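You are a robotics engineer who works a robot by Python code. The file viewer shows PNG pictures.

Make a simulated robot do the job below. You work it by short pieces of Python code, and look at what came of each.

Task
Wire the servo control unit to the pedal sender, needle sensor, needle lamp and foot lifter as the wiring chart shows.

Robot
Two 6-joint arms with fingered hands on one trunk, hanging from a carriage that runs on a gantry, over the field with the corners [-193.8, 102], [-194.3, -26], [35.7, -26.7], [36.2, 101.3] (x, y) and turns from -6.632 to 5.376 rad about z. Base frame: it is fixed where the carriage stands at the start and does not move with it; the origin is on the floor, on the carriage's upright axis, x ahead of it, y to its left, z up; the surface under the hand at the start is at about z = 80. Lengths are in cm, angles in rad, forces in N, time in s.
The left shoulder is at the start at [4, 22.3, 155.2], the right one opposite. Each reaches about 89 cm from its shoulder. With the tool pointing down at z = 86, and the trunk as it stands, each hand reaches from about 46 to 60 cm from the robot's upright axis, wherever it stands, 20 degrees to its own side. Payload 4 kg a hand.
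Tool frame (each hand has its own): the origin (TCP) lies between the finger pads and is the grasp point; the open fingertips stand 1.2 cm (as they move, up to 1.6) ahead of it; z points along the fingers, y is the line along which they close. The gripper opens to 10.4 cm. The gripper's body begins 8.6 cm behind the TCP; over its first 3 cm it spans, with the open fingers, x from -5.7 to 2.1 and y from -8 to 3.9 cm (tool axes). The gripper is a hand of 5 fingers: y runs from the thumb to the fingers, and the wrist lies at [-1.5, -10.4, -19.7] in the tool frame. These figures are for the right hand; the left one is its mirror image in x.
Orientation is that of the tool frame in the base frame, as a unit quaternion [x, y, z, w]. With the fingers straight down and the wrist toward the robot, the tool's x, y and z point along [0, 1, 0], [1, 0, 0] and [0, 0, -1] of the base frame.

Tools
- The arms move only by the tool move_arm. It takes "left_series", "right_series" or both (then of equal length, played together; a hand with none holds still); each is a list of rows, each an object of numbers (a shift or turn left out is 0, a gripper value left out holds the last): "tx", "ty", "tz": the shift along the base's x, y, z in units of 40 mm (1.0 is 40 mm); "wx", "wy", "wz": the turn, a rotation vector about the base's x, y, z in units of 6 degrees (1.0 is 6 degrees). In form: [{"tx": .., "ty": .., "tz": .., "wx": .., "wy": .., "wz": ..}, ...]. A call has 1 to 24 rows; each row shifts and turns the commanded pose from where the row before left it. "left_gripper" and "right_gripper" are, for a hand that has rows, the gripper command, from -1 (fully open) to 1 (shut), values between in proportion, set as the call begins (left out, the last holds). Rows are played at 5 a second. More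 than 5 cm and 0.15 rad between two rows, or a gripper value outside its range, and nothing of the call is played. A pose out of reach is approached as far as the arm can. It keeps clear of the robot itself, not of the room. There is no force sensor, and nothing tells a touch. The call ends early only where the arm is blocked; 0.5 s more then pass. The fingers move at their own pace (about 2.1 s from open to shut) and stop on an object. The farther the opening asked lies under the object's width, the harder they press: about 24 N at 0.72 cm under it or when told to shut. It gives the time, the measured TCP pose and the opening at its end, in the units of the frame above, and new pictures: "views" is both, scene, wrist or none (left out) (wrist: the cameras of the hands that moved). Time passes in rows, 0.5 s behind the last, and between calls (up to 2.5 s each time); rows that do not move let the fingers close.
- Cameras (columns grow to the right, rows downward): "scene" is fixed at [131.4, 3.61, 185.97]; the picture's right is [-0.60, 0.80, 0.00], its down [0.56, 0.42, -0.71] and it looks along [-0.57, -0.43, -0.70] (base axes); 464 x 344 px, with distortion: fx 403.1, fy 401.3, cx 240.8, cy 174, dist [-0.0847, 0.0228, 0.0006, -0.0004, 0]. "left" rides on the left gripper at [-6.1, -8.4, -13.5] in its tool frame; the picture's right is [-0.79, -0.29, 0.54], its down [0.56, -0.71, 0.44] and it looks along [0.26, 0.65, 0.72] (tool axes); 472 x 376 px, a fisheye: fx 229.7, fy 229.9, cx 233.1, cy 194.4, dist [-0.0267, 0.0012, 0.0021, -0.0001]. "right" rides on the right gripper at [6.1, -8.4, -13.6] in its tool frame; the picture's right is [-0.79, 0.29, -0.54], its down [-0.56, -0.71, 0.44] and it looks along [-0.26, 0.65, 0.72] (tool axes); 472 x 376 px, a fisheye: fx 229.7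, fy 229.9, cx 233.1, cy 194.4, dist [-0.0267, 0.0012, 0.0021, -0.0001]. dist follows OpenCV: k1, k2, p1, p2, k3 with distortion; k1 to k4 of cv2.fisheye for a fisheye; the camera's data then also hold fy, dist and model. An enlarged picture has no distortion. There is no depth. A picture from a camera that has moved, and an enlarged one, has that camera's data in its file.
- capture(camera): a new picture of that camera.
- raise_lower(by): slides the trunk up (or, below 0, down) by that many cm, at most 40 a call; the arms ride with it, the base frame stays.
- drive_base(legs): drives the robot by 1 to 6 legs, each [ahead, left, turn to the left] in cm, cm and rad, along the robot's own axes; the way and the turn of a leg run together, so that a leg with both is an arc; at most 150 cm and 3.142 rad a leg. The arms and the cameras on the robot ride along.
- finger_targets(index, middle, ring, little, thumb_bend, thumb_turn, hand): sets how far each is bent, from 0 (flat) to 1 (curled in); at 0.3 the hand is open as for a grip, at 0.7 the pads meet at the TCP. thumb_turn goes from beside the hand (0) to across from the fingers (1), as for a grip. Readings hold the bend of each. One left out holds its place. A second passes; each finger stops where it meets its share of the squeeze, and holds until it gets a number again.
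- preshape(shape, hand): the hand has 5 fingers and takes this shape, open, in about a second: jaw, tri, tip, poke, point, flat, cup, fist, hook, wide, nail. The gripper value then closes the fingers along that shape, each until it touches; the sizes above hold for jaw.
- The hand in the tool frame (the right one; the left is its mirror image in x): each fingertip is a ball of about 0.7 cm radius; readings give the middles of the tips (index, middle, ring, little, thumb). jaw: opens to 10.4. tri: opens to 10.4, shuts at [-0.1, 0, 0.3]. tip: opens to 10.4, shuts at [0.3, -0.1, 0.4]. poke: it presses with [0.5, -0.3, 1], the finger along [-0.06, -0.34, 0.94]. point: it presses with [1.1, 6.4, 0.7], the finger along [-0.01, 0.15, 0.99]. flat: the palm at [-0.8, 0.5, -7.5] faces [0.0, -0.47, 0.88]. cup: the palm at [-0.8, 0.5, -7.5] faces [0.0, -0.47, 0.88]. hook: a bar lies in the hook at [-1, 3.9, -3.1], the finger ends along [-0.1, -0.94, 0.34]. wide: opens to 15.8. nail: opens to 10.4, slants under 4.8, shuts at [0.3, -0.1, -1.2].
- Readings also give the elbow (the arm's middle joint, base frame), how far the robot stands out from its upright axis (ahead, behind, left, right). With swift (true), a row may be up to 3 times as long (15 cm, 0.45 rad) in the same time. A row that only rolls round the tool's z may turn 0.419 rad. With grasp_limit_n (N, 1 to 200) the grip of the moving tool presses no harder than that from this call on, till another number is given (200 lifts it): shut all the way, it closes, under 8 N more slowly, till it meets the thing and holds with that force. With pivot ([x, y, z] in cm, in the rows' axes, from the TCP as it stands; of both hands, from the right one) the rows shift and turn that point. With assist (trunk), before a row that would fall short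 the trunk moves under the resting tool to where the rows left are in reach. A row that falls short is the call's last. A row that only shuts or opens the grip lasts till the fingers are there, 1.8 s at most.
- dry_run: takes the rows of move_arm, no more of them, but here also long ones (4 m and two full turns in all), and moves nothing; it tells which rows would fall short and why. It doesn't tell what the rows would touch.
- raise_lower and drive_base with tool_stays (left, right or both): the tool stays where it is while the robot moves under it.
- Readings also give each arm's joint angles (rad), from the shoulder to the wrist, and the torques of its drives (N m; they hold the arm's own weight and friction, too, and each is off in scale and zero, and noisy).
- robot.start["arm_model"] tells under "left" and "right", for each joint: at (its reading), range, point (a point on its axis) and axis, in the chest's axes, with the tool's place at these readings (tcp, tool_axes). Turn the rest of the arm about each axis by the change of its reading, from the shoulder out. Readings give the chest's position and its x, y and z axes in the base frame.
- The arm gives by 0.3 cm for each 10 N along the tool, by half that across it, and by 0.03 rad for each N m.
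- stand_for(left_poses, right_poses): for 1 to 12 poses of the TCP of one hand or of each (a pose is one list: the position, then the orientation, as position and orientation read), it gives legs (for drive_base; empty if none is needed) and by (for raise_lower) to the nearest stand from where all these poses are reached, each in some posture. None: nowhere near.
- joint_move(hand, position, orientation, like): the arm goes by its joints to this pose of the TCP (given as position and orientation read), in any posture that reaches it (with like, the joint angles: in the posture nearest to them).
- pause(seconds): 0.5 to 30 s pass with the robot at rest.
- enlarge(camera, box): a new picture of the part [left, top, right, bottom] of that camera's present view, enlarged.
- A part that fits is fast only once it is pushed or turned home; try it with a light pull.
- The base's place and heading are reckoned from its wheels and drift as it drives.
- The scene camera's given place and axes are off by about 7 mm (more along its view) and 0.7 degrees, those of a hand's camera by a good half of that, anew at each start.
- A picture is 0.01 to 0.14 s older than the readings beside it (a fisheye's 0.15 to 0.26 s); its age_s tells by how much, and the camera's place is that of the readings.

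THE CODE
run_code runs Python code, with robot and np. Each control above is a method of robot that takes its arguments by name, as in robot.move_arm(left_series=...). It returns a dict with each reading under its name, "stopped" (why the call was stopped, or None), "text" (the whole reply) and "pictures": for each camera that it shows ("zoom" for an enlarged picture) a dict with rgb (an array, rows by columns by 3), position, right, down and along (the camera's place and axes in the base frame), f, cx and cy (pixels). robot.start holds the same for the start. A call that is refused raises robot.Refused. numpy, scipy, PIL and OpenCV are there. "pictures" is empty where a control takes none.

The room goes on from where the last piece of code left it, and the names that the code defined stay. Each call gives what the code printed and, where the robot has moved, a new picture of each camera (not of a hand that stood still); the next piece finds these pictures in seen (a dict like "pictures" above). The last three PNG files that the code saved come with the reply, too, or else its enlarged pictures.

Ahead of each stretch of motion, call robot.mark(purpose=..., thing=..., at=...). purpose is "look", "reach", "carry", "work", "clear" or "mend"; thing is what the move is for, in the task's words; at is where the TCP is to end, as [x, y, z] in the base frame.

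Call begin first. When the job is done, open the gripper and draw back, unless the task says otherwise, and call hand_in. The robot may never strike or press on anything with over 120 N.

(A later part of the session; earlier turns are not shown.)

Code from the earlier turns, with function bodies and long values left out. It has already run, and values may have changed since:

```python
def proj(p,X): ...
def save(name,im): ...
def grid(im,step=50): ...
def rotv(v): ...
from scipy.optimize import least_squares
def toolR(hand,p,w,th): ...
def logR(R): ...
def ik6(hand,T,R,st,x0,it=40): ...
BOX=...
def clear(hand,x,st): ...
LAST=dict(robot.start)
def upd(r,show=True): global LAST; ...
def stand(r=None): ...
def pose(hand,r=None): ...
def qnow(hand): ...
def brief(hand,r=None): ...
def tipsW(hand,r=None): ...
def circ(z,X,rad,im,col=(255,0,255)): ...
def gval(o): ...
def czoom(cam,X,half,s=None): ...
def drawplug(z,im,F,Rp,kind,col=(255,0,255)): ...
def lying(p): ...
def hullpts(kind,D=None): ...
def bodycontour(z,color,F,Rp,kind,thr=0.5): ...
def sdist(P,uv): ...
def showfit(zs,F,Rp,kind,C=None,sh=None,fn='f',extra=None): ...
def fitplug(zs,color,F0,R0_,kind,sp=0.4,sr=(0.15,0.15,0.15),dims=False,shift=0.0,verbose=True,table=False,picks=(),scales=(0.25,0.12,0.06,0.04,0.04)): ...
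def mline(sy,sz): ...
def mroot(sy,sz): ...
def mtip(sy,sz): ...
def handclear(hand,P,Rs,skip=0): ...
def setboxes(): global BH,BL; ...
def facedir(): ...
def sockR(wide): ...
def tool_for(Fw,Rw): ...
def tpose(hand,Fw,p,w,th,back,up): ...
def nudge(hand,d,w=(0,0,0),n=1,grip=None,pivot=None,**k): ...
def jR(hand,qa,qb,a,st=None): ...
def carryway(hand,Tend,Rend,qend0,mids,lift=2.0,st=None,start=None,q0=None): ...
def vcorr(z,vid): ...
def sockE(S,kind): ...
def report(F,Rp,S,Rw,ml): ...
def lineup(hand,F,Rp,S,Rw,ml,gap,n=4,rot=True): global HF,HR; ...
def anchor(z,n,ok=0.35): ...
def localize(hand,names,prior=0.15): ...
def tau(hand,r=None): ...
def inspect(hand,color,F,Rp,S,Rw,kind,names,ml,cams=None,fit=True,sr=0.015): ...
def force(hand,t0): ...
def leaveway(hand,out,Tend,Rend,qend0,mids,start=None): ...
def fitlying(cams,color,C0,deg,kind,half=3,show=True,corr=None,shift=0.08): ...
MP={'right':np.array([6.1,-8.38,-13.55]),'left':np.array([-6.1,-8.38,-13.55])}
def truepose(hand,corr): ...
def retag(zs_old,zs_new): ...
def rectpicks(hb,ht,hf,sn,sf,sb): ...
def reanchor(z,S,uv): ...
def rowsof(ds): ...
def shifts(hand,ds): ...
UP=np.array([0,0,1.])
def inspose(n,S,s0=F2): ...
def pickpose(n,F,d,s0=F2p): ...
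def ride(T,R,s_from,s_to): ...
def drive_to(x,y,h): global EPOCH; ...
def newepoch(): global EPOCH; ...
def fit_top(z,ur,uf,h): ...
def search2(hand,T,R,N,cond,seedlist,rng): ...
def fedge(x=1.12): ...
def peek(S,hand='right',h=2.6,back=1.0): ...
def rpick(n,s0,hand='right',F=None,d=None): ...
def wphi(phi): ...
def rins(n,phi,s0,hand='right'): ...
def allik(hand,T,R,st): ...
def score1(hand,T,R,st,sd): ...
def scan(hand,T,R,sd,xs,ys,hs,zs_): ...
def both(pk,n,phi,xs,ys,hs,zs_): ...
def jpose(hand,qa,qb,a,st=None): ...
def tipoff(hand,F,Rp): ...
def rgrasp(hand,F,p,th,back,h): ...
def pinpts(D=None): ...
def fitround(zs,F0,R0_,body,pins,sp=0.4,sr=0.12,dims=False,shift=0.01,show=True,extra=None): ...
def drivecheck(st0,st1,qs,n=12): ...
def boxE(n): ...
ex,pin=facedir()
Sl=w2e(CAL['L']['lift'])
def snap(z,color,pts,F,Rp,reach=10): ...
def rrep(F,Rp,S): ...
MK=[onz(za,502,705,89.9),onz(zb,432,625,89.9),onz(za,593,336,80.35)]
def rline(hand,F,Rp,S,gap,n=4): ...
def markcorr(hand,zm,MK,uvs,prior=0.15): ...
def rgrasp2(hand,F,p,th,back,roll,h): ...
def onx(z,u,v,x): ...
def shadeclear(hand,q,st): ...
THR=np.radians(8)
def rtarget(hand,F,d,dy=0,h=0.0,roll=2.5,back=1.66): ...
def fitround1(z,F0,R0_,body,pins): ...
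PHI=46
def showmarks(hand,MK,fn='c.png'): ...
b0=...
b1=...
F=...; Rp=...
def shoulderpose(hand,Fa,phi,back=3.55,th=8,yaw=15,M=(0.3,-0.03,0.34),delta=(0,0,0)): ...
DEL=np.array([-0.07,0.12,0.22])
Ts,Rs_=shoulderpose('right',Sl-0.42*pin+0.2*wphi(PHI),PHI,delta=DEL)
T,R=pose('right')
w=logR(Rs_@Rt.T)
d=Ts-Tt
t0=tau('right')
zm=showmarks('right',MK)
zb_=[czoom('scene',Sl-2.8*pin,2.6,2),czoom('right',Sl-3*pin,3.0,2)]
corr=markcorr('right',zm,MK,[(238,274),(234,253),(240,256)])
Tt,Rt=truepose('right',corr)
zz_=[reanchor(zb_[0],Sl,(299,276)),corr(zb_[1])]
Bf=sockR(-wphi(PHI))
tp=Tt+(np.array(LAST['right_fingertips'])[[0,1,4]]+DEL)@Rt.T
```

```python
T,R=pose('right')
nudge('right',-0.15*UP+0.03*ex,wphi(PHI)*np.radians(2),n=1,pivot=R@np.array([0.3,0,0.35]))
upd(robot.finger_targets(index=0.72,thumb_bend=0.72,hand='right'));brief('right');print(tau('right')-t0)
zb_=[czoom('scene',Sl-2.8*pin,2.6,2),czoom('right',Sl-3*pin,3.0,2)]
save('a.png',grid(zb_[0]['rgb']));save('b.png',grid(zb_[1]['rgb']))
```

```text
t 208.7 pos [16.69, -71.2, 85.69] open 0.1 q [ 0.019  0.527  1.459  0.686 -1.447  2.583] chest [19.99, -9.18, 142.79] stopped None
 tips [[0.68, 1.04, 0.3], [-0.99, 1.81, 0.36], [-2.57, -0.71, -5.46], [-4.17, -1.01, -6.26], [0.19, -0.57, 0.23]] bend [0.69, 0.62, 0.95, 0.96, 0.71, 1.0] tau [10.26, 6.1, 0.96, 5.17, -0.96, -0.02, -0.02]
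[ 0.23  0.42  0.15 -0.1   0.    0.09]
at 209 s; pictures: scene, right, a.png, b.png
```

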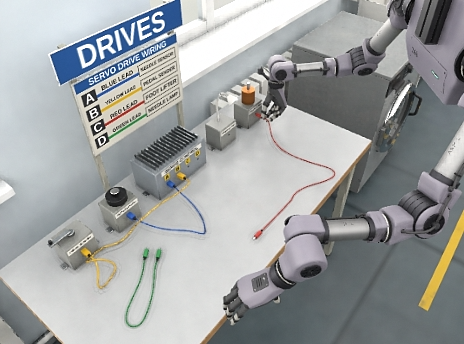

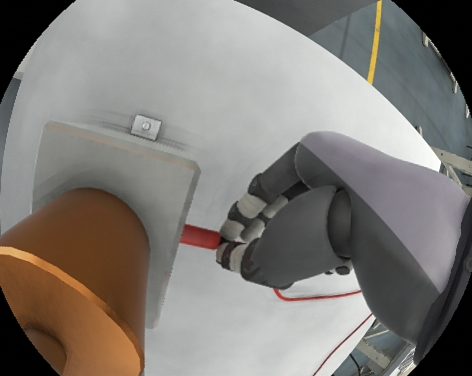

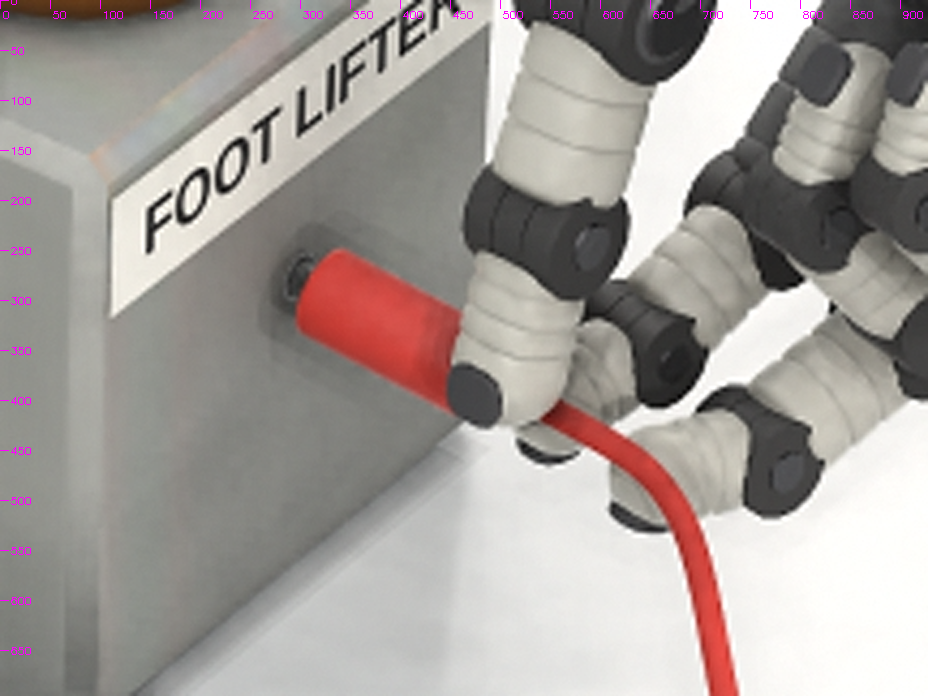

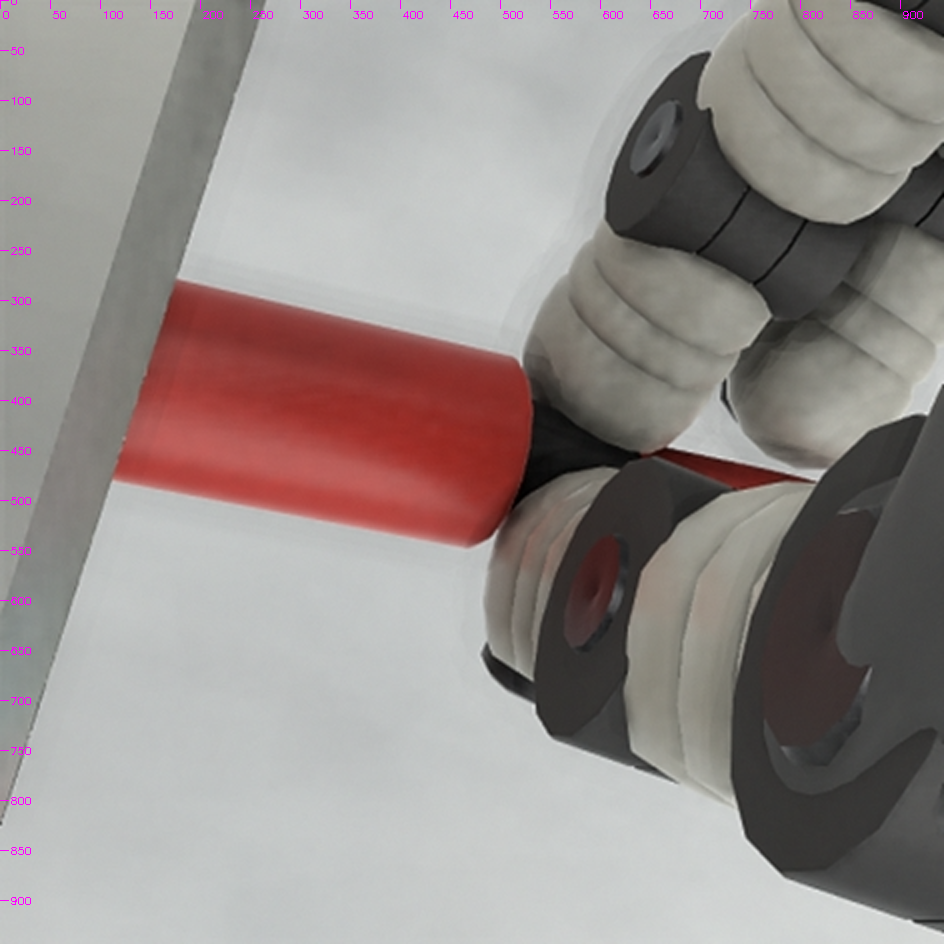

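```python
robot.mark(purpose='work',thing='press the red plug home in the foot lifter',at=[float(v) for v in pose('right')[0]+0.6*pin+0.35*UP])
shifts('right',[0.22*UP+0.2*pin,0.16*UP+0.03*ex+0.35*pin,0.04*UP+0.04*ex+0.4*pin,0.04*UP+0.04*ex+0.4*pin]);brief('right');force('right',t0);print(tau('right')-t0)
def peek2(S,hand='right'):
    zb=[czoom('scene',S-2.8*pin,2.6,2),czoom(hand,S-3*pin,3.0,2)]
    save('a.png',grid(zb[0]['rgb']));save('b.png',grid(zb[1]['rgb']));return zb
zb_=peek2(Sl)
```

```text
t 210.0 pos [16.6, -71.84, 85.78] open 0.21 q [ 0.056  0.532  1.417  0.698 -1.461  2.562] chest [20.01, -8.85, 142.86] stopped None
 tips [[0.64, 1.14, 0.32], [-0.99, 1.81, 0.36], [-2.57, -0.71, -5.46], [-4.17, -1.01, -6.26], [-0.12, -0.41, 0.2]] bend [0.67, 0.61, 0.95, 0.96, 0.72, 1.0] tau [17.84, 9.67, 0.82, 6.53, -2.63, 3.73, 0.19]
force by the hand (ex,in,up) N [ 5.4 18.9 -5.2]
[ 7.81  3.99  1.51 -1.77  3.75  0.3 ]
at 210 s; pictures: scene, right, a.png, b.png
```

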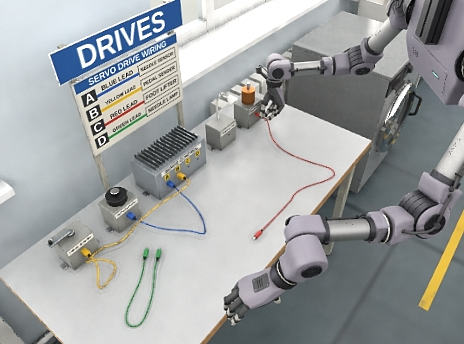

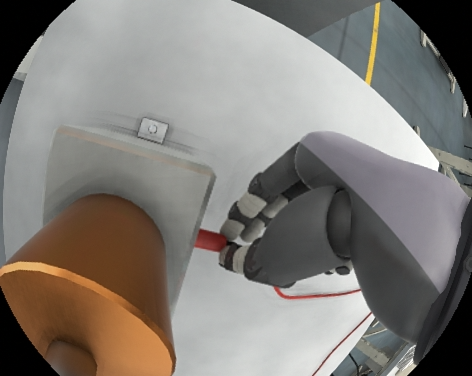

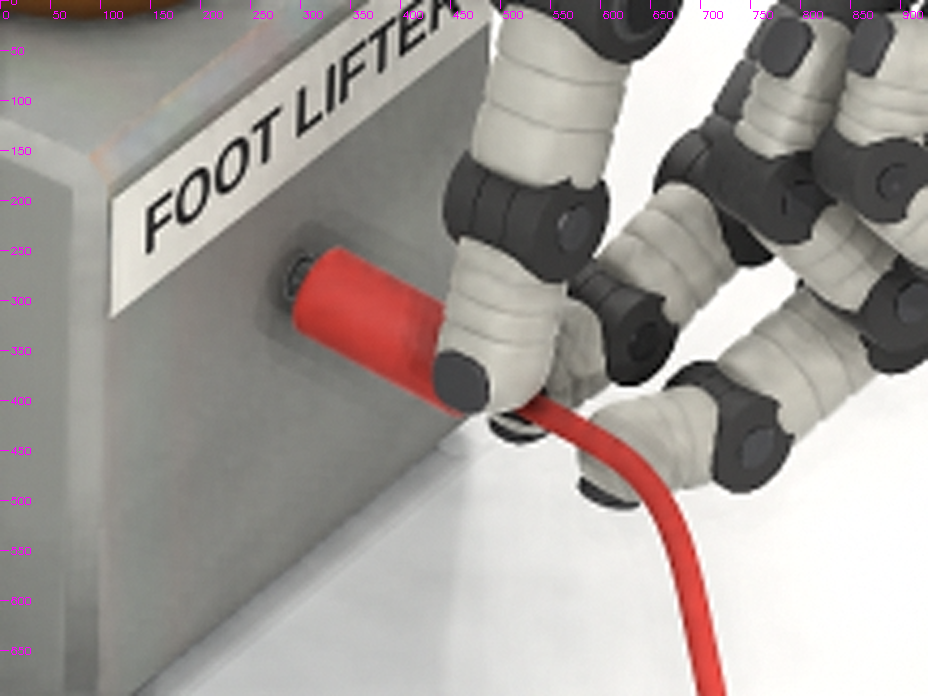

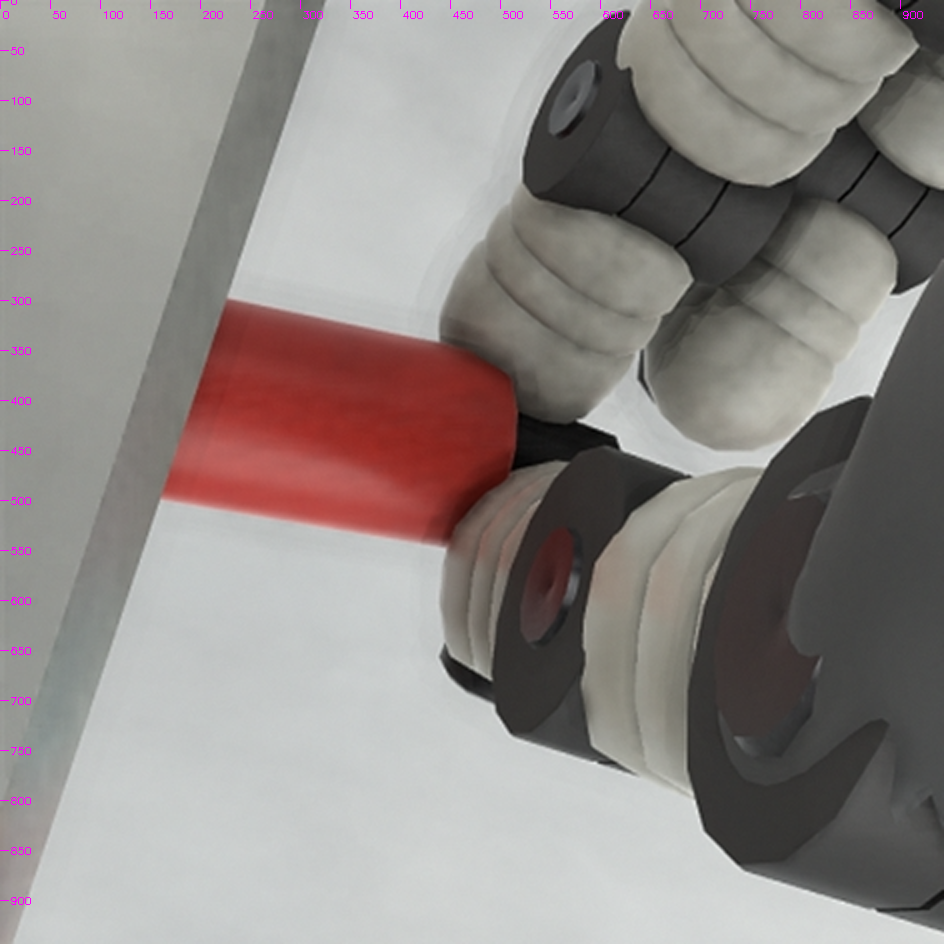

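```python
zm=showmarks('right',MK)
```

```text
[239.546 235.004]
[240.001 223.705]
[240.004 234.958]
at 210 s; pictures: c.png
```

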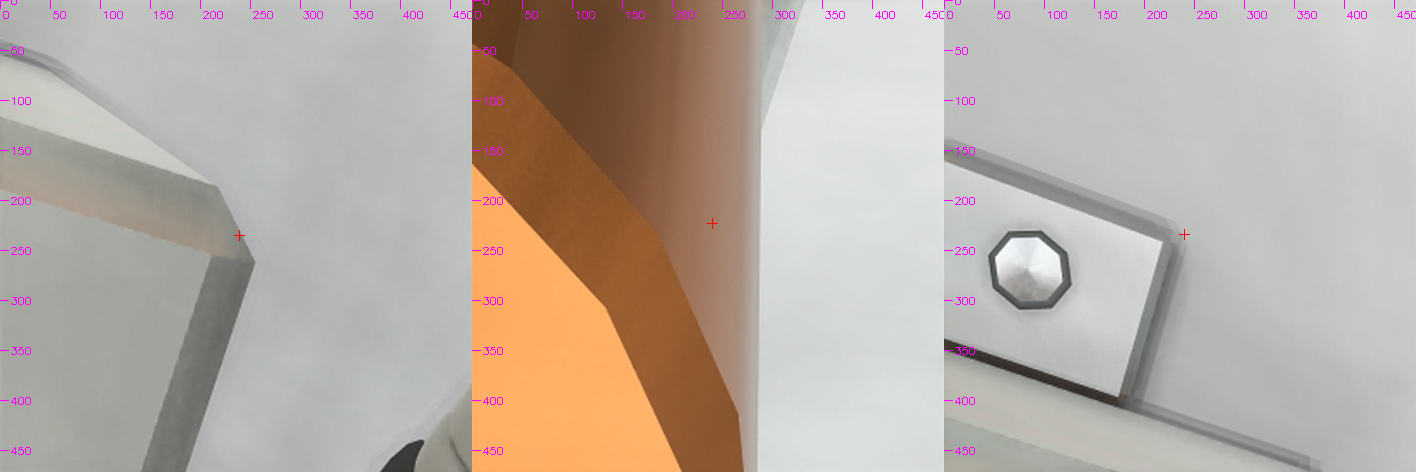

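```python
corr=markcorr('right',[zm[0],zm[2]],[MK[0],MK[2]],[(211,254),(219,241)]);Tt,Rt=truepose('right',corr)
zz_=[reanchor(zb_[0],Sl,(299,276)),corr(zb_[1])]
b0=[(293,305),(295,324),(301,283),(315,261),(335,248),(320,342),(355,360),(395,381),(430,399),(450,410),(360,257),(400,278),(435,296)]
b1=[(245,303),(300,314),(360,326),(420,339),(516,410),(514,445),(180,500),(250,512),(330,525),(420,541)]
F2,Rp2=fitround(zz_,F,Rp,[snap(zb_[0],'red',b0,F,Rp),snap(zb_[1],'red',b1,F,Rp)],[[],[]],shift=0.015,sr=0.1,extra=sockE(Sl,'round'));rrep(F2,Rp2,Sl)
print('boot (ex,in,up)',((F2-3.3*Rp2[:,0]-Sl)@np.c_[ex,pin,UP]).round(2))
```

```text
marks [-0.13  0.15 -0.09] [ 0.08 -0.03 -0.05] [0.006 0.007]
true-read [-0.15 -0.11 -0.09] [-0.15 -0.13 -0.09]
F [ 16.532 -75.286  85.364] axis [-0.022 -0.997  0.075] sd [0.02 0.02 0.03] [0.7 0.6] res [-1 -1 -1 -1  0  0  0  0  1 -3  0  0  0  0  0  0  0 -1  0  0  0  0  0] 
tip-socket (ex,in,up) [0.   0.59 0.  ] axis deg (ex,up) [-0.8  4.3]
boot (ex,in,up) [ 0.06 -3.61 -0.31]
at 210 s; pictures: f0.png, f1.png
```

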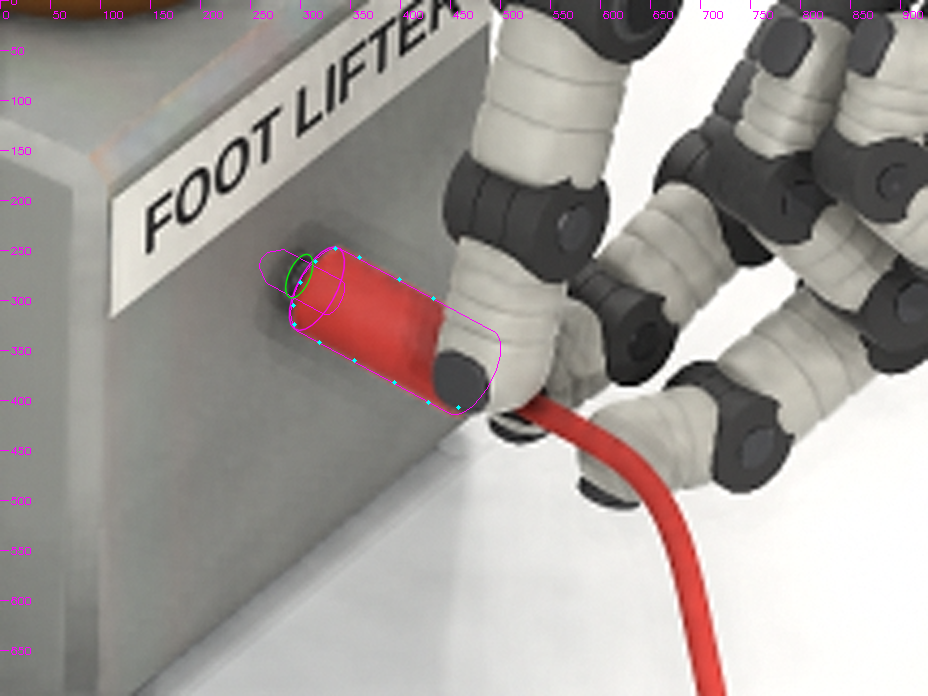

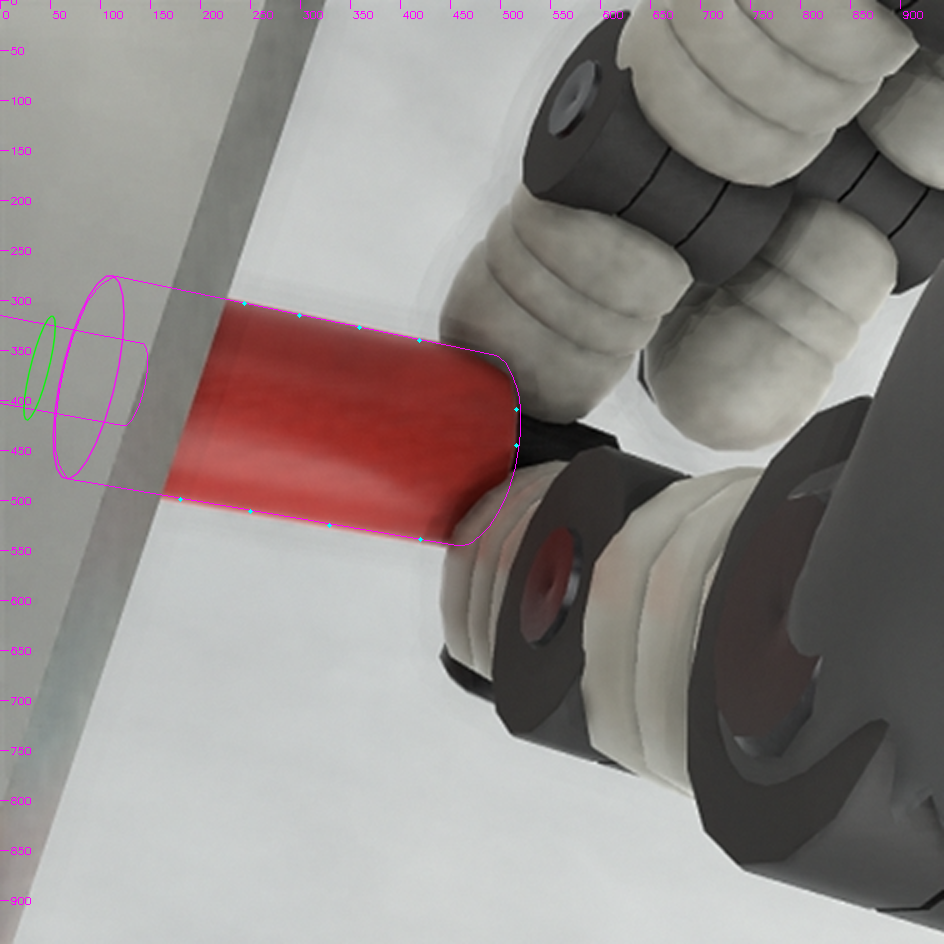

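```python
shifts('right',[0.2*UP+0.06*ex,0.18*UP+0.06*ex+0.1*pin,0.06*UP+0.1*pin]);brief('right');force('right',t0);print(tau('right')-t0)
zb_=peek2(Sl)
```

```text
t 211.4 pos [16.6, -72.24, 86.33] open 0.25 q [ 0.059  0.536  1.424  0.698 -1.47   2.567] chest [20.0, -8.9, 142.86] stopped None
 tips [[0.66, 1.03, 0.34], [-0.99, 1.81, 0.36], [-2.57, -0.71, -5.46], [-4.17, -1.01, -6.26], [0.06, -0.69, 0.22]] bend [0.69, 0.62, 0.95, 0.96, 0.71, 1.0] tau [17.29, 8.45, 0.83, 6.85, -1.85, 3.0, 0.09]
force by the hand (ex,in,up) N [ 5.7 14.7 -2.7]
[ 7.26  2.77  1.83 -0.99  3.02  0.2 ]
at 211 s; pictures: scene, right, a.png, b.png
```

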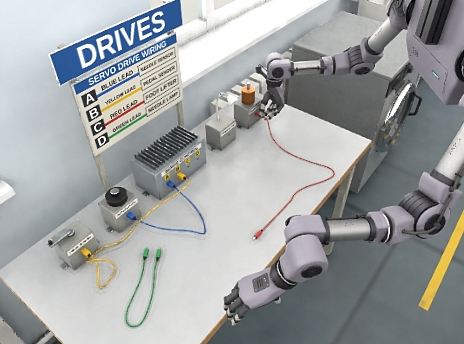

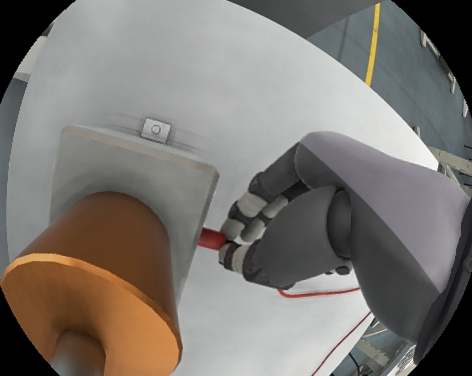

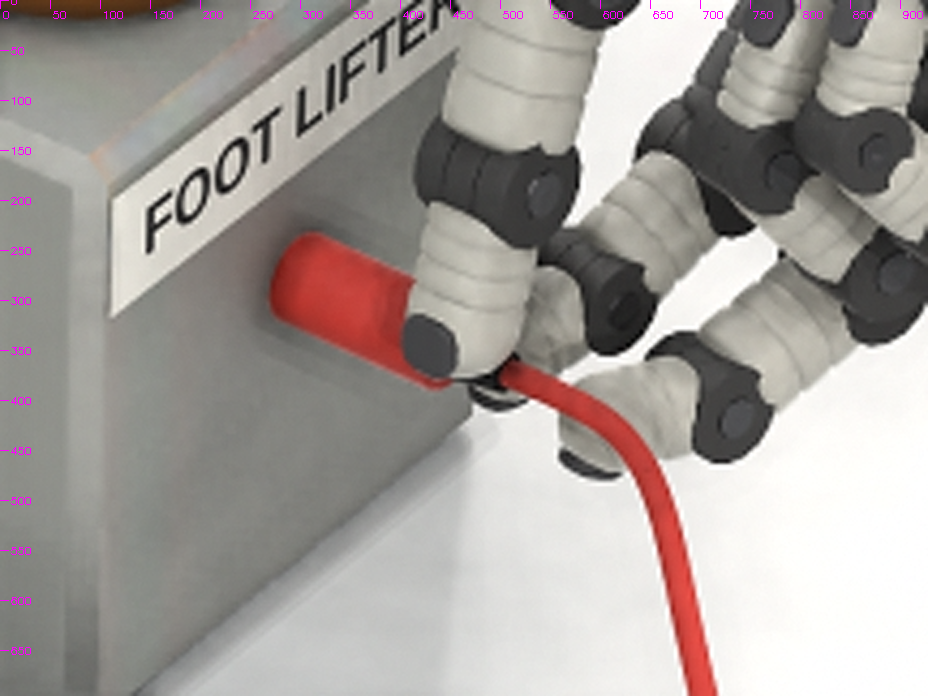

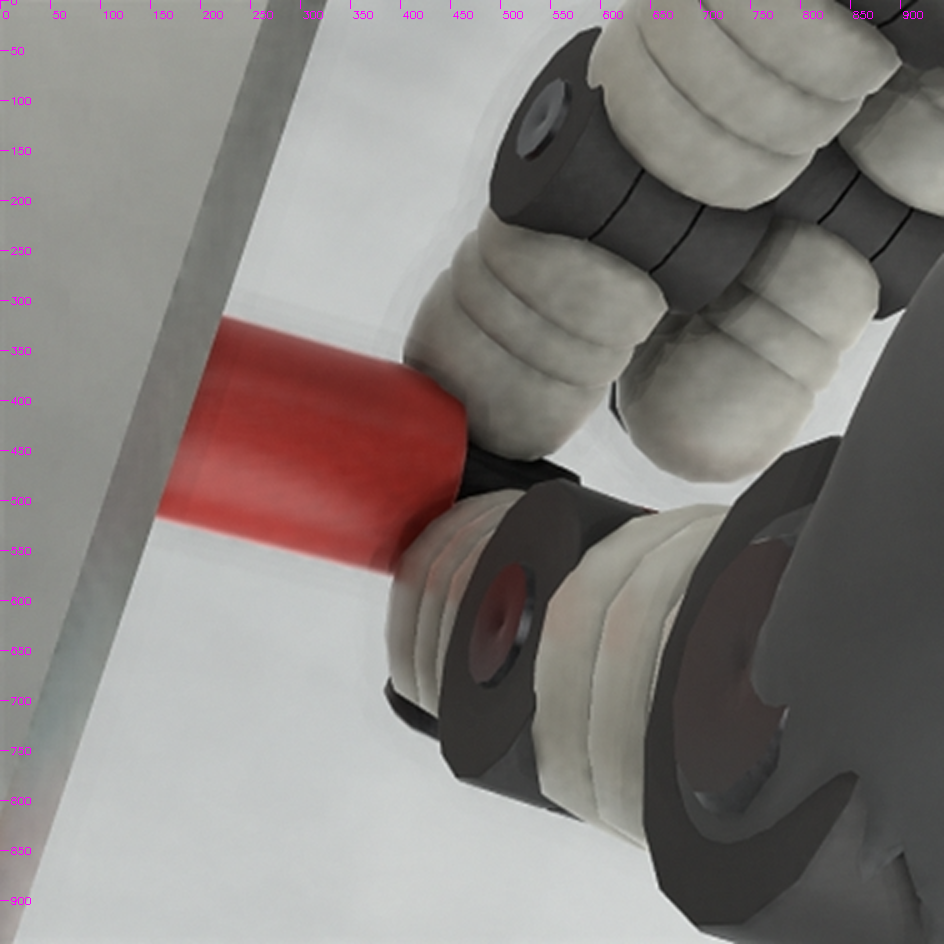

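```python
def gapscene(S,uvS,color,pts,zs0=None):
    z=reanchor(zs0,S,uvS);F0=S-0.05*pin;R0_=sockR(UP);b=snap(z,color,pts,F0,R0_);H=hullpts('round');ppc=z['f']/((F0-z['position'])@z['along'])
    f=lambda x:(sdist(np.array(b),proj(z,H@(R0_@rotv([0,x[1],0])).T+S-x[0]*pin))-0.5)/ppc/0.02
    r=least_squares(f,[0.05,0],jac='3-point',diff_step=1e-2,x_scale=[0.1,0.03]);print('gap %.2f tilt %.1f'%(r.x[0],np.degrees(r.x[1])),r.fun.round(0));return r.x[0]
gapscene(Sl,(299,276),'red',[(271,290),(273,308),(277,266),(291,244),(312,233),(300,326),(340,344),(380,363),(420,381),(345,246),(380,262),(408,276)],zb_[0])
shifts('right',[0.2*pin+0.08*UP,0.15*pin+0.08*UP]);brief('right');force('right',t0);print(tau('right')-t0)
zb_=peek2(Sl)
gapscene(Sl,(299,276),'red',[(271,290),(273,308),(277,266),(291,244),(312,233),(300,326),(340,344),(380,363),(420,381),(345,246),(380,262),(400,272)],zb_[0])
```

```text
gap -0.08 tilt -1.8 [-0. -0.  0.  0.  0.  0. -0. -1.  2.  1.  1.  1.]
t 212.2 pos [16.47, -72.28, 86.29] open 0.24 q [ 0.068  0.539  1.415  0.703 -1.477  2.564] chest [19.99, -8.83, 142.87] stopped None
 tips [[0.66, 1.03, 0.34], [-0.99, 1.81, 0.36], [-2.57, -0.71, -5.46], [-4.17, -1.01, -6.26], [0.01, -0.56, 0.27]] bend [0.68, 0.62, 0.95, 0.96, 0.72, 1.0] tau [18.44, 9.84, 1.01, 7.35, -2.59, 4.78, 0.23]
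force by the hand (ex,in,up) N [ 6.5 20.5 -5.2]
[ 8.41  4.16  2.33 -1.73  4.8   0.34]
gap -0.07 tilt -0.4 [-0. -0.  0.  0. -0.  0.  0. -0. -0.  0. -0. -0.]
at 212 s; pictures: scene, a.png, b.png
```

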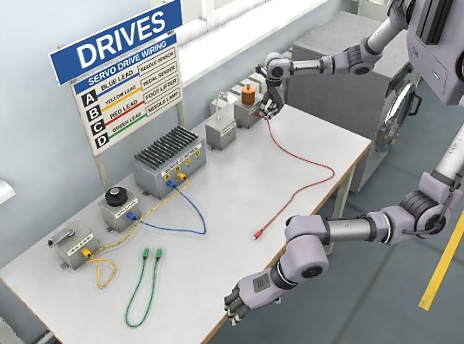

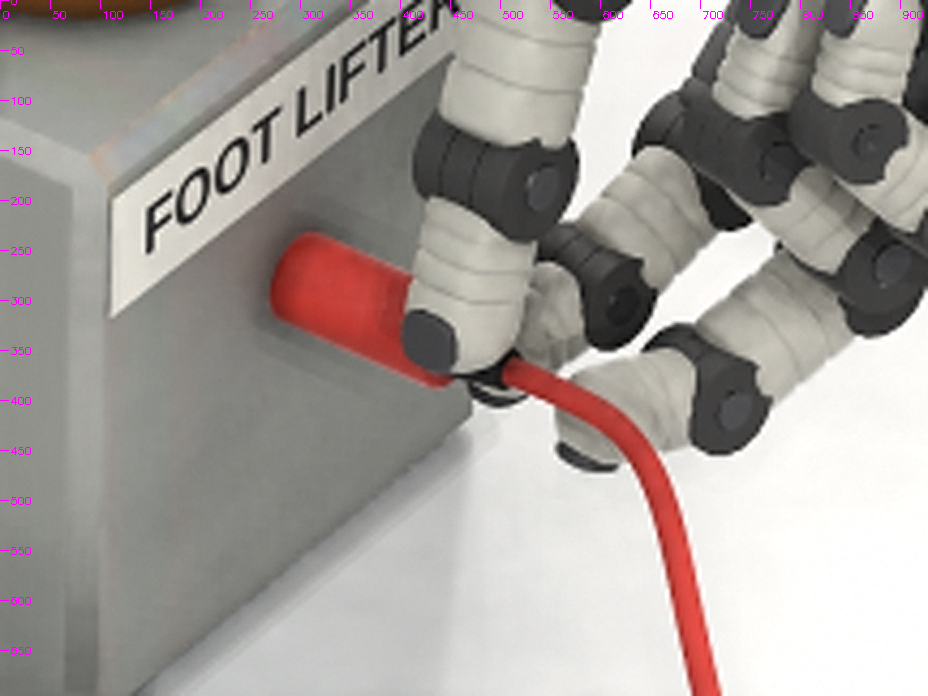

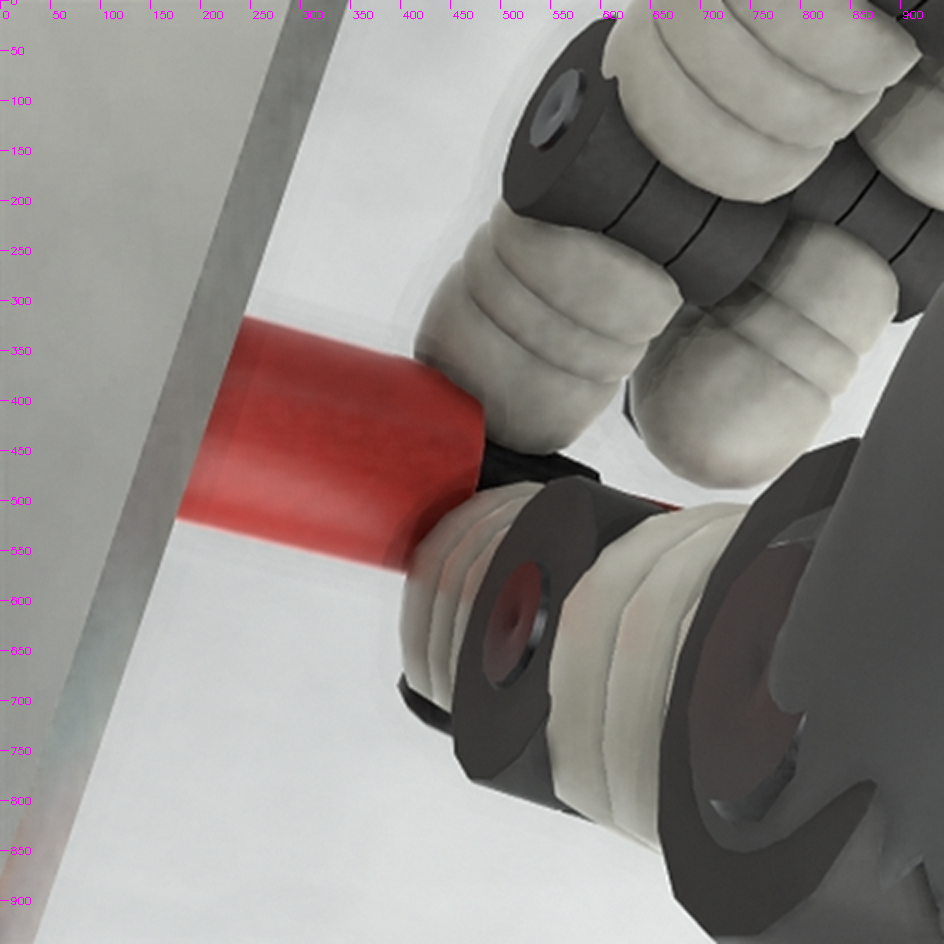

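```python
T,R=pose('right');print(T);force('right',t0)
robot.mark(purpose='work',thing='red plug in the foot lifter (light pull)',at=(T-0.6*pin).round(1).tolist())
d=-1.2*pin-0.6*UP-0.2*ex
shifts('right',[d/3,d/3,d/3,-0.2*pin,-0.2*pin,0*pin])
brief('right');force('right',t0)
zb_=peek2(Sl)
```

```text
[ 16.47 -72.28  86.29]
force by the hand (ex,in,up) N [ 6.5 20.5 -5.2]
t 213.8 pos [16.39, -71.63, 86.23] open 0.01 q [ 0.024  0.538  1.463  0.695 -1.456  2.585] chest [19.98, -9.06, 142.83] stopped None
 tips [[0.62, 0.28, 0.16], [-0.99, 1.81, 0.36], [-2.57, -0.71, -5.46], [-4.17, -1.01, -6.26], [0.23, -0.46, 0.18]] bend [0.72, 0.62, 0.95, 0.96, 0.71, 1.0] tau [10.29, 5.15, 0.86, 5.3, -0.26, 0.22, -0.15]
force by the hand (ex,in,up) N [ 1.2 -0.3 -0.1]
at 214 s; pictures: scene, right, left, a.png, b.png
```

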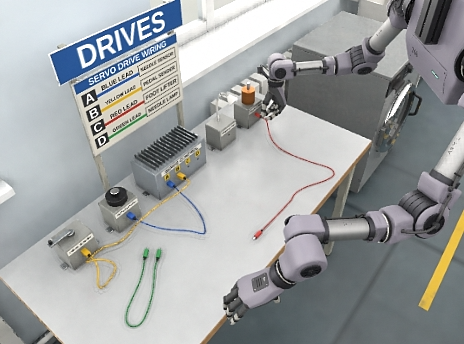

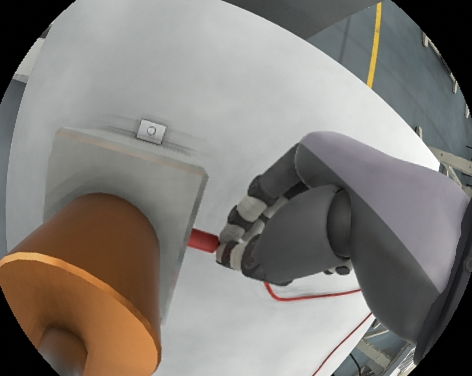

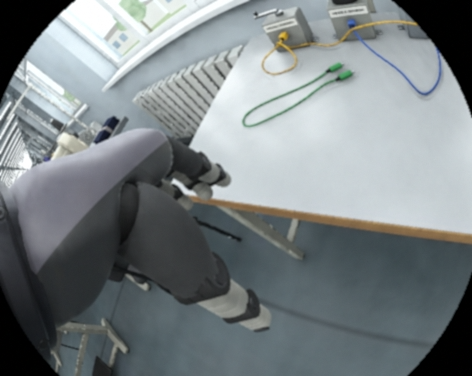

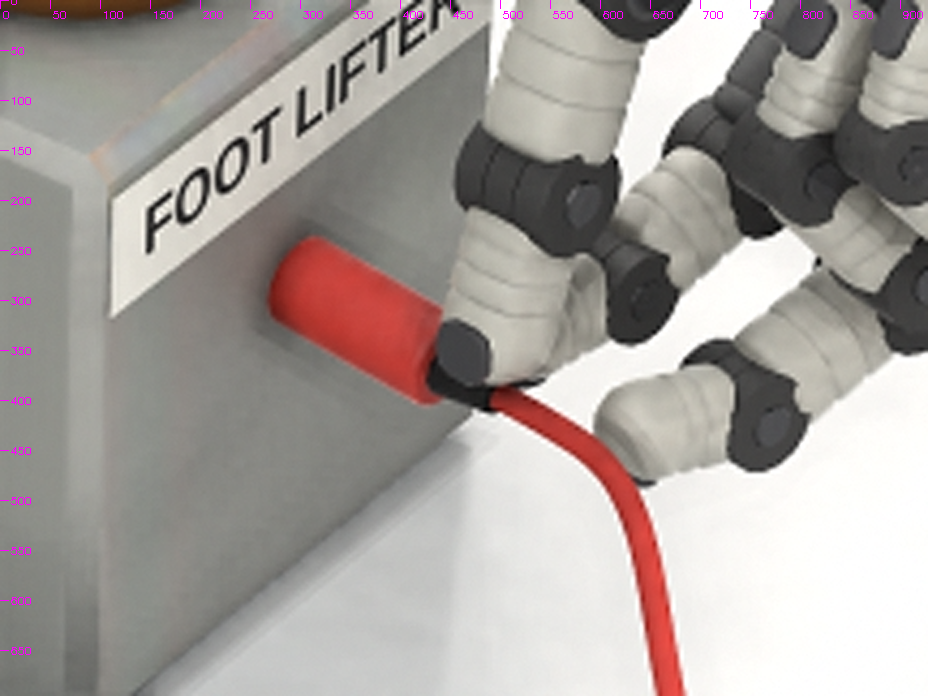

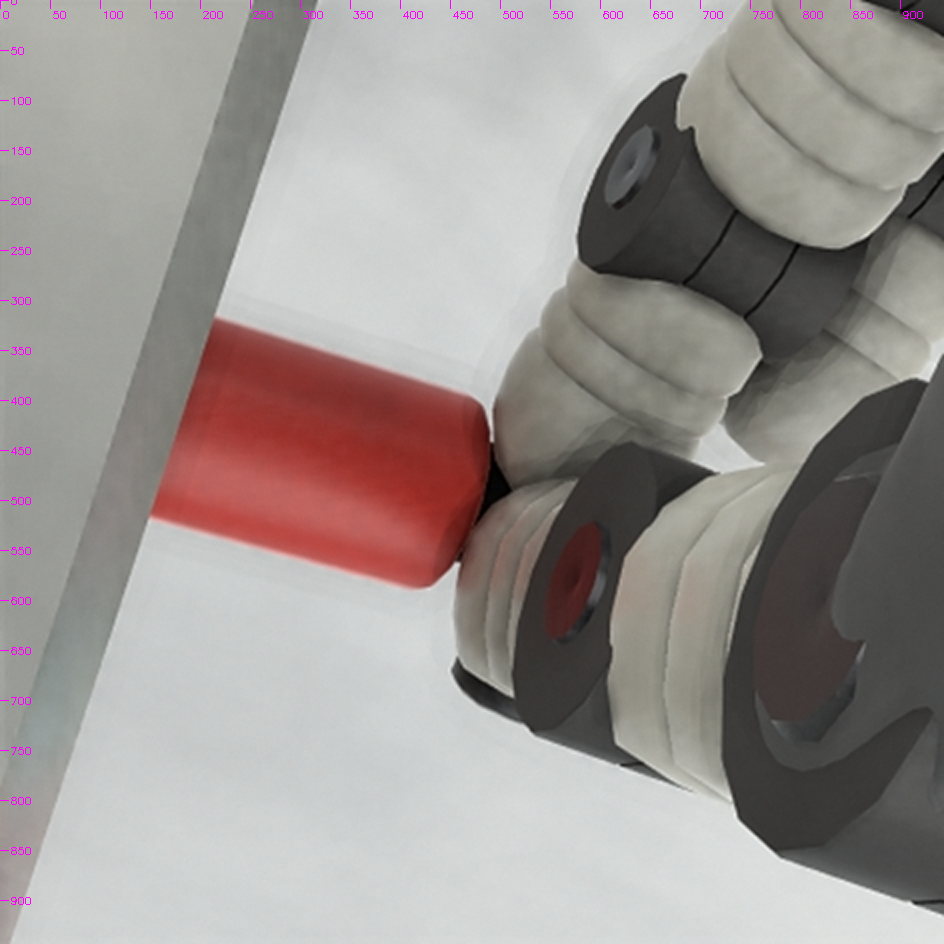

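```python
T,R=pose('right');w=wphi(46);s_=np.cross(w,pin);B=np.c_[pin,s_,w]
print(((tipsW('right')-Sl)@B).round(2))
print('cam',(T+R@np.array([6.1,-8.4,-13.6])).round(1))
for back in (2.2,2.0,1.8):
    T1,R1=shoulderpose('right',Sl,46,back=back)
    print(back,((T1-T)@B).round(2),np.degrees(logR(R1@R.T)).round(1),'cam',(T1+R1@np.array([6.1,-8.4,-13.6])).round(1),handclear('right',[T1],[R1]),clear('right',ik6('right',T1,R1,stand(),qnow('right'))[0],stand()))
T1,R1=tpose('right',Sl,pin,w,THR,1.8,0.0)
print(((T1-T)@B).round(2),np.degrees(logR(R1@R.T)).round(1),'cam',(T1+R1@np.array([6.1,-8.4,-13.6])).round(1),handclear('right',[T1],[R1]),clear('right',ik6('right',T1,R1,stand(),qnow('right'))[0],stand()))
print(BOX['coil'],BOX['lift'])
z=zb_[1];im=z['rgb'].copy();drawplug(z,im,Sl,sockR(UP),'round')
for i in(0,1,4):circ(z,tipsW('right')[i],0.7,im,(0,200,200))
save('b.png',grid(im))
z=zb_[0];im=z['rgb'].copy();drawplug(z,im,Sl,sockR(UP),'round')
for i in(0,1,4):circ(z,tipsW('right')[i],0.7,im,(0,200,200))
save('a.png',grid(im))
```

```text
[[-3.45 -0.02 -0.6 ]
 [-5.39  0.99 -0.17]
 [-6.96 -2.11 -5.7 ]
 [-8.5  -2.89 -6.27]
 [-3.6  -0.83 -0.52]]
cam [ 10.8 -77.9 101.1]
2.2 [1.44 0.41 0.37] [-1.2 -0.   1.5] cam [ 10.9 -79.2 100.7] [(1.1, 'coil', 10)] (np.float64(2.086640631381634), 'coil', np.int64(17))
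2.0 [1.64 0.41 0.37] [-1.2 -0.   1.5] cam [ 10.9 -79.4 100.7] [(0.9, 'coil', 10)] (np.float64(1.9246052573257844), 'coil', np.int64(17))
1.8 [1.84 0.41 0.37] [-1.2 -0.   1.5] cam [ 10.9 -79.6 100.7] [(0.7, 'coil', 10)] (np.float64(1.7648476736281378), 'coil', np.int64(17))
[2.32 0.5  0.26] [-12.    0.1  11.9] cam [ 11.7 -78.1 101.7] [(0.2, 'lift', 7)] (np.float64(3.0773142321506084), 'coil', np.int64(17))
([np.float64(13.513627719026285), np.float64(-82.60889314381203), 89], [np.float64(19.513627719026285), np.float64(-76.60889314381203), 99]) ([np.float64(11.613627719026285), -85, 80], [np.float64(21.413627719026287), np.float64(-75.60889314381203), 90])
at 214 s; pictures: b.png, a.png
```

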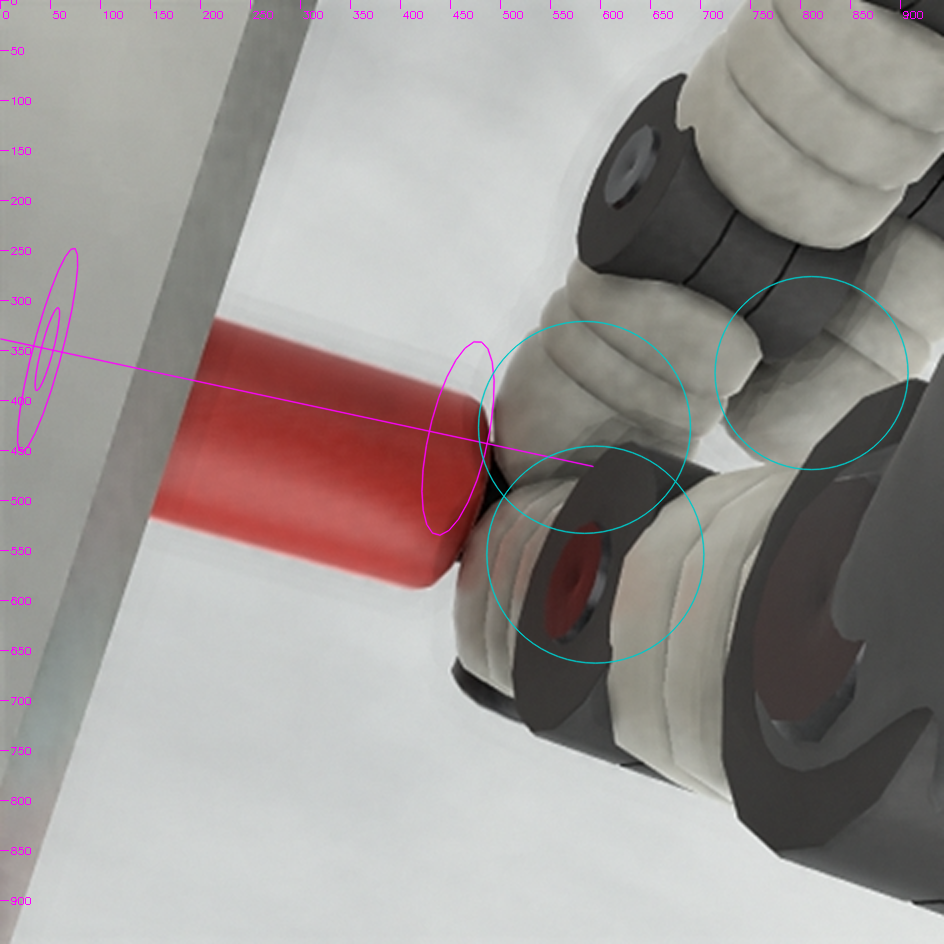

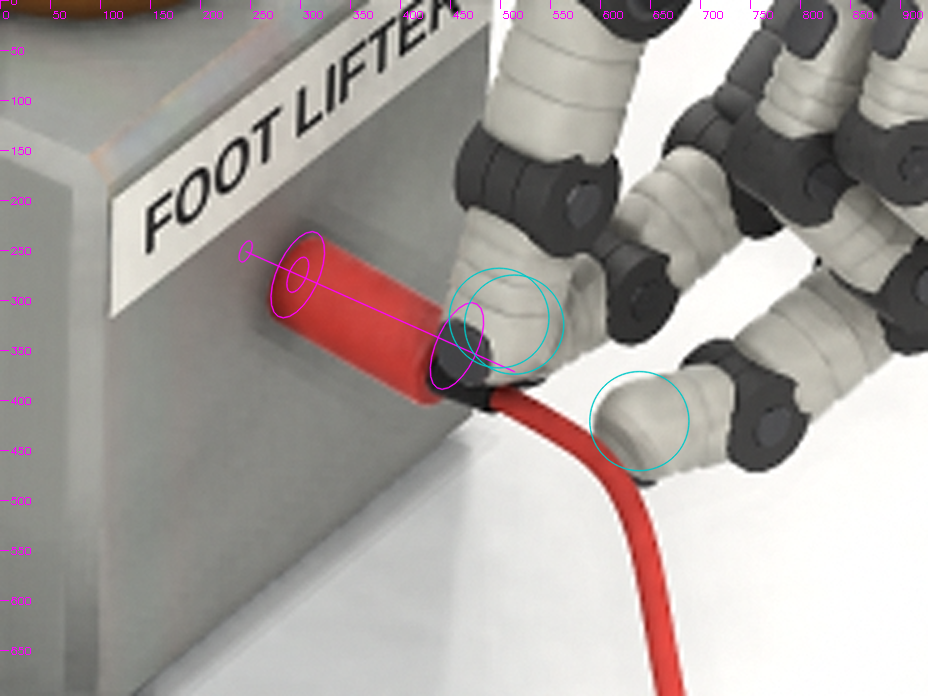

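```python
print(pts)
p2=[(325,240),(370,268),(420,298),(290,323),(340,353),(400,389),(270,298),(279,266),(300,242)]
gapscene(Sl,(299,276),'red',p2,zb_[0])
z=czoom('scene',Sl-1.3*pin,1.6,2);save('a.png',grid(z['rgb']))
```

```text
Traceback (most recent call last):
  File "code198", line 1, in <module>
    print(pts)
          ^^^
NameError: name 'pts' is not defined
at 214 s; pictures: none, as the robot has not moved
```

```python
p2=[(325,240),(370,268),(420,298),(290,323),(340,353),(400,389),(270,298),(279,266),(300,242)]
gapscene(Sl,(299,276),'red',p2,zb_[0])
z=czoom('scene',Sl-1.3*pin,1.6,2);save('a.png',grid(z['rgb']))
```

```text
gap -0.10 tilt -8.8 [-1. -0.  0.  1.  1. -1. -1.  1. -1.]
at 214 s; pictures: a.png
```

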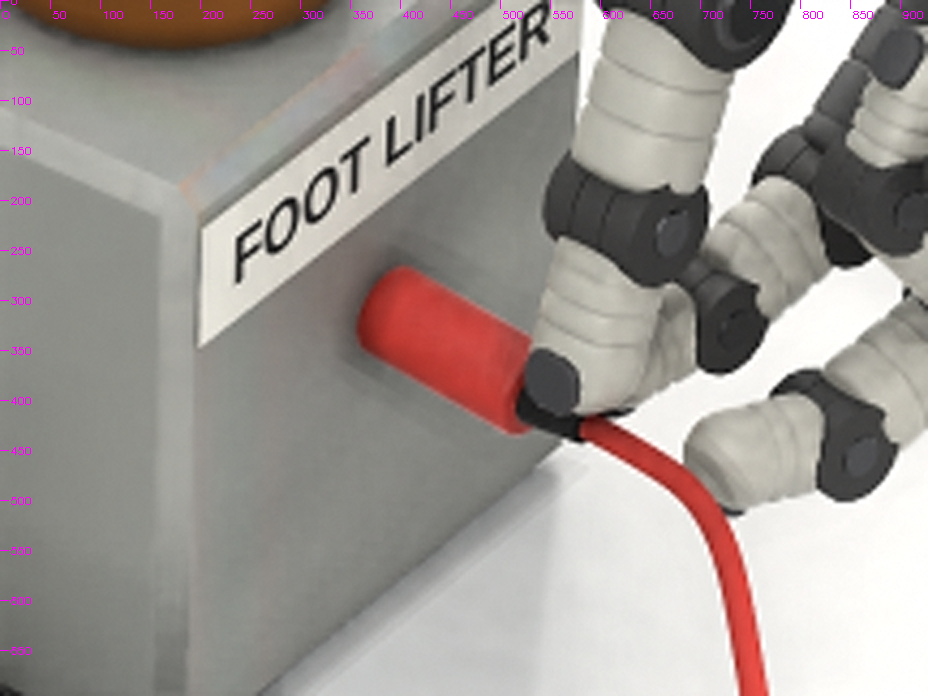

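```python
T,R=pose('right');T1,R1=shoulderpose('right',Sl,46,back=2.15)
robot.mark(purpose='reach',thing='red plug in the foot lifter (body, for a light pull)',at=T1.round(1).tolist())
d=T1-T;lat=d-pin*(d@pin)
upd(robot.move_arm(right_series=rowsof([lat/3,lat/3,lat/3,pin*(d@pin)/3,pin*(d@pin)/3,pin*(d@pin)/3,0*pin]),right_gripper=gval(2.4)))
brief('right');force('right',t0)
print(((tipsW('right')-Sl)@B).round(2))
zb_=peek2(Sl)
for z,fn in zip(zb_,'ab'):
    im=z['rgb'].copy();drawplug(z,im,Sl,sockR(UP),'round')
    for i in(0,1,4):circ(z,tipsW('right')[i],0.7,im,(0,200,200))
    save(fn+'.png',grid(im))
```

```text
t 215.4 pos [16.57, -73.01, 85.53] open 2.27 q [ 0.082  0.527  1.372  0.688 -1.442  2.536] chest [20.01, -9.05, 142.83] stopped None
 tips [[0.69, 1.87, 0.34], [-1.04, 1.89, 0.39], [-2.57, -0.71, -5.46], [-4.17, -1.01, -6.26], [-0.06, -1.97, 0.29]] bend [0.6, 0.61, 0.95, 0.96, 0.61, 1.0] tau [11.17, 5.99, 0.83, 5.2, -0.88, 0.05, -0.06]
force by the hand (ex,in,up) N [0.7 1.4 0.2]
[[-2.44  1.9   0.2 ]
 [-4.08  1.43  0.5 ]
 [-5.57 -1.71 -5.09]
 [-7.11 -2.49 -5.66]
 [-2.05 -1.99  0.24]]
at 215 s; pictures: scene, right, a.png, b.png
```

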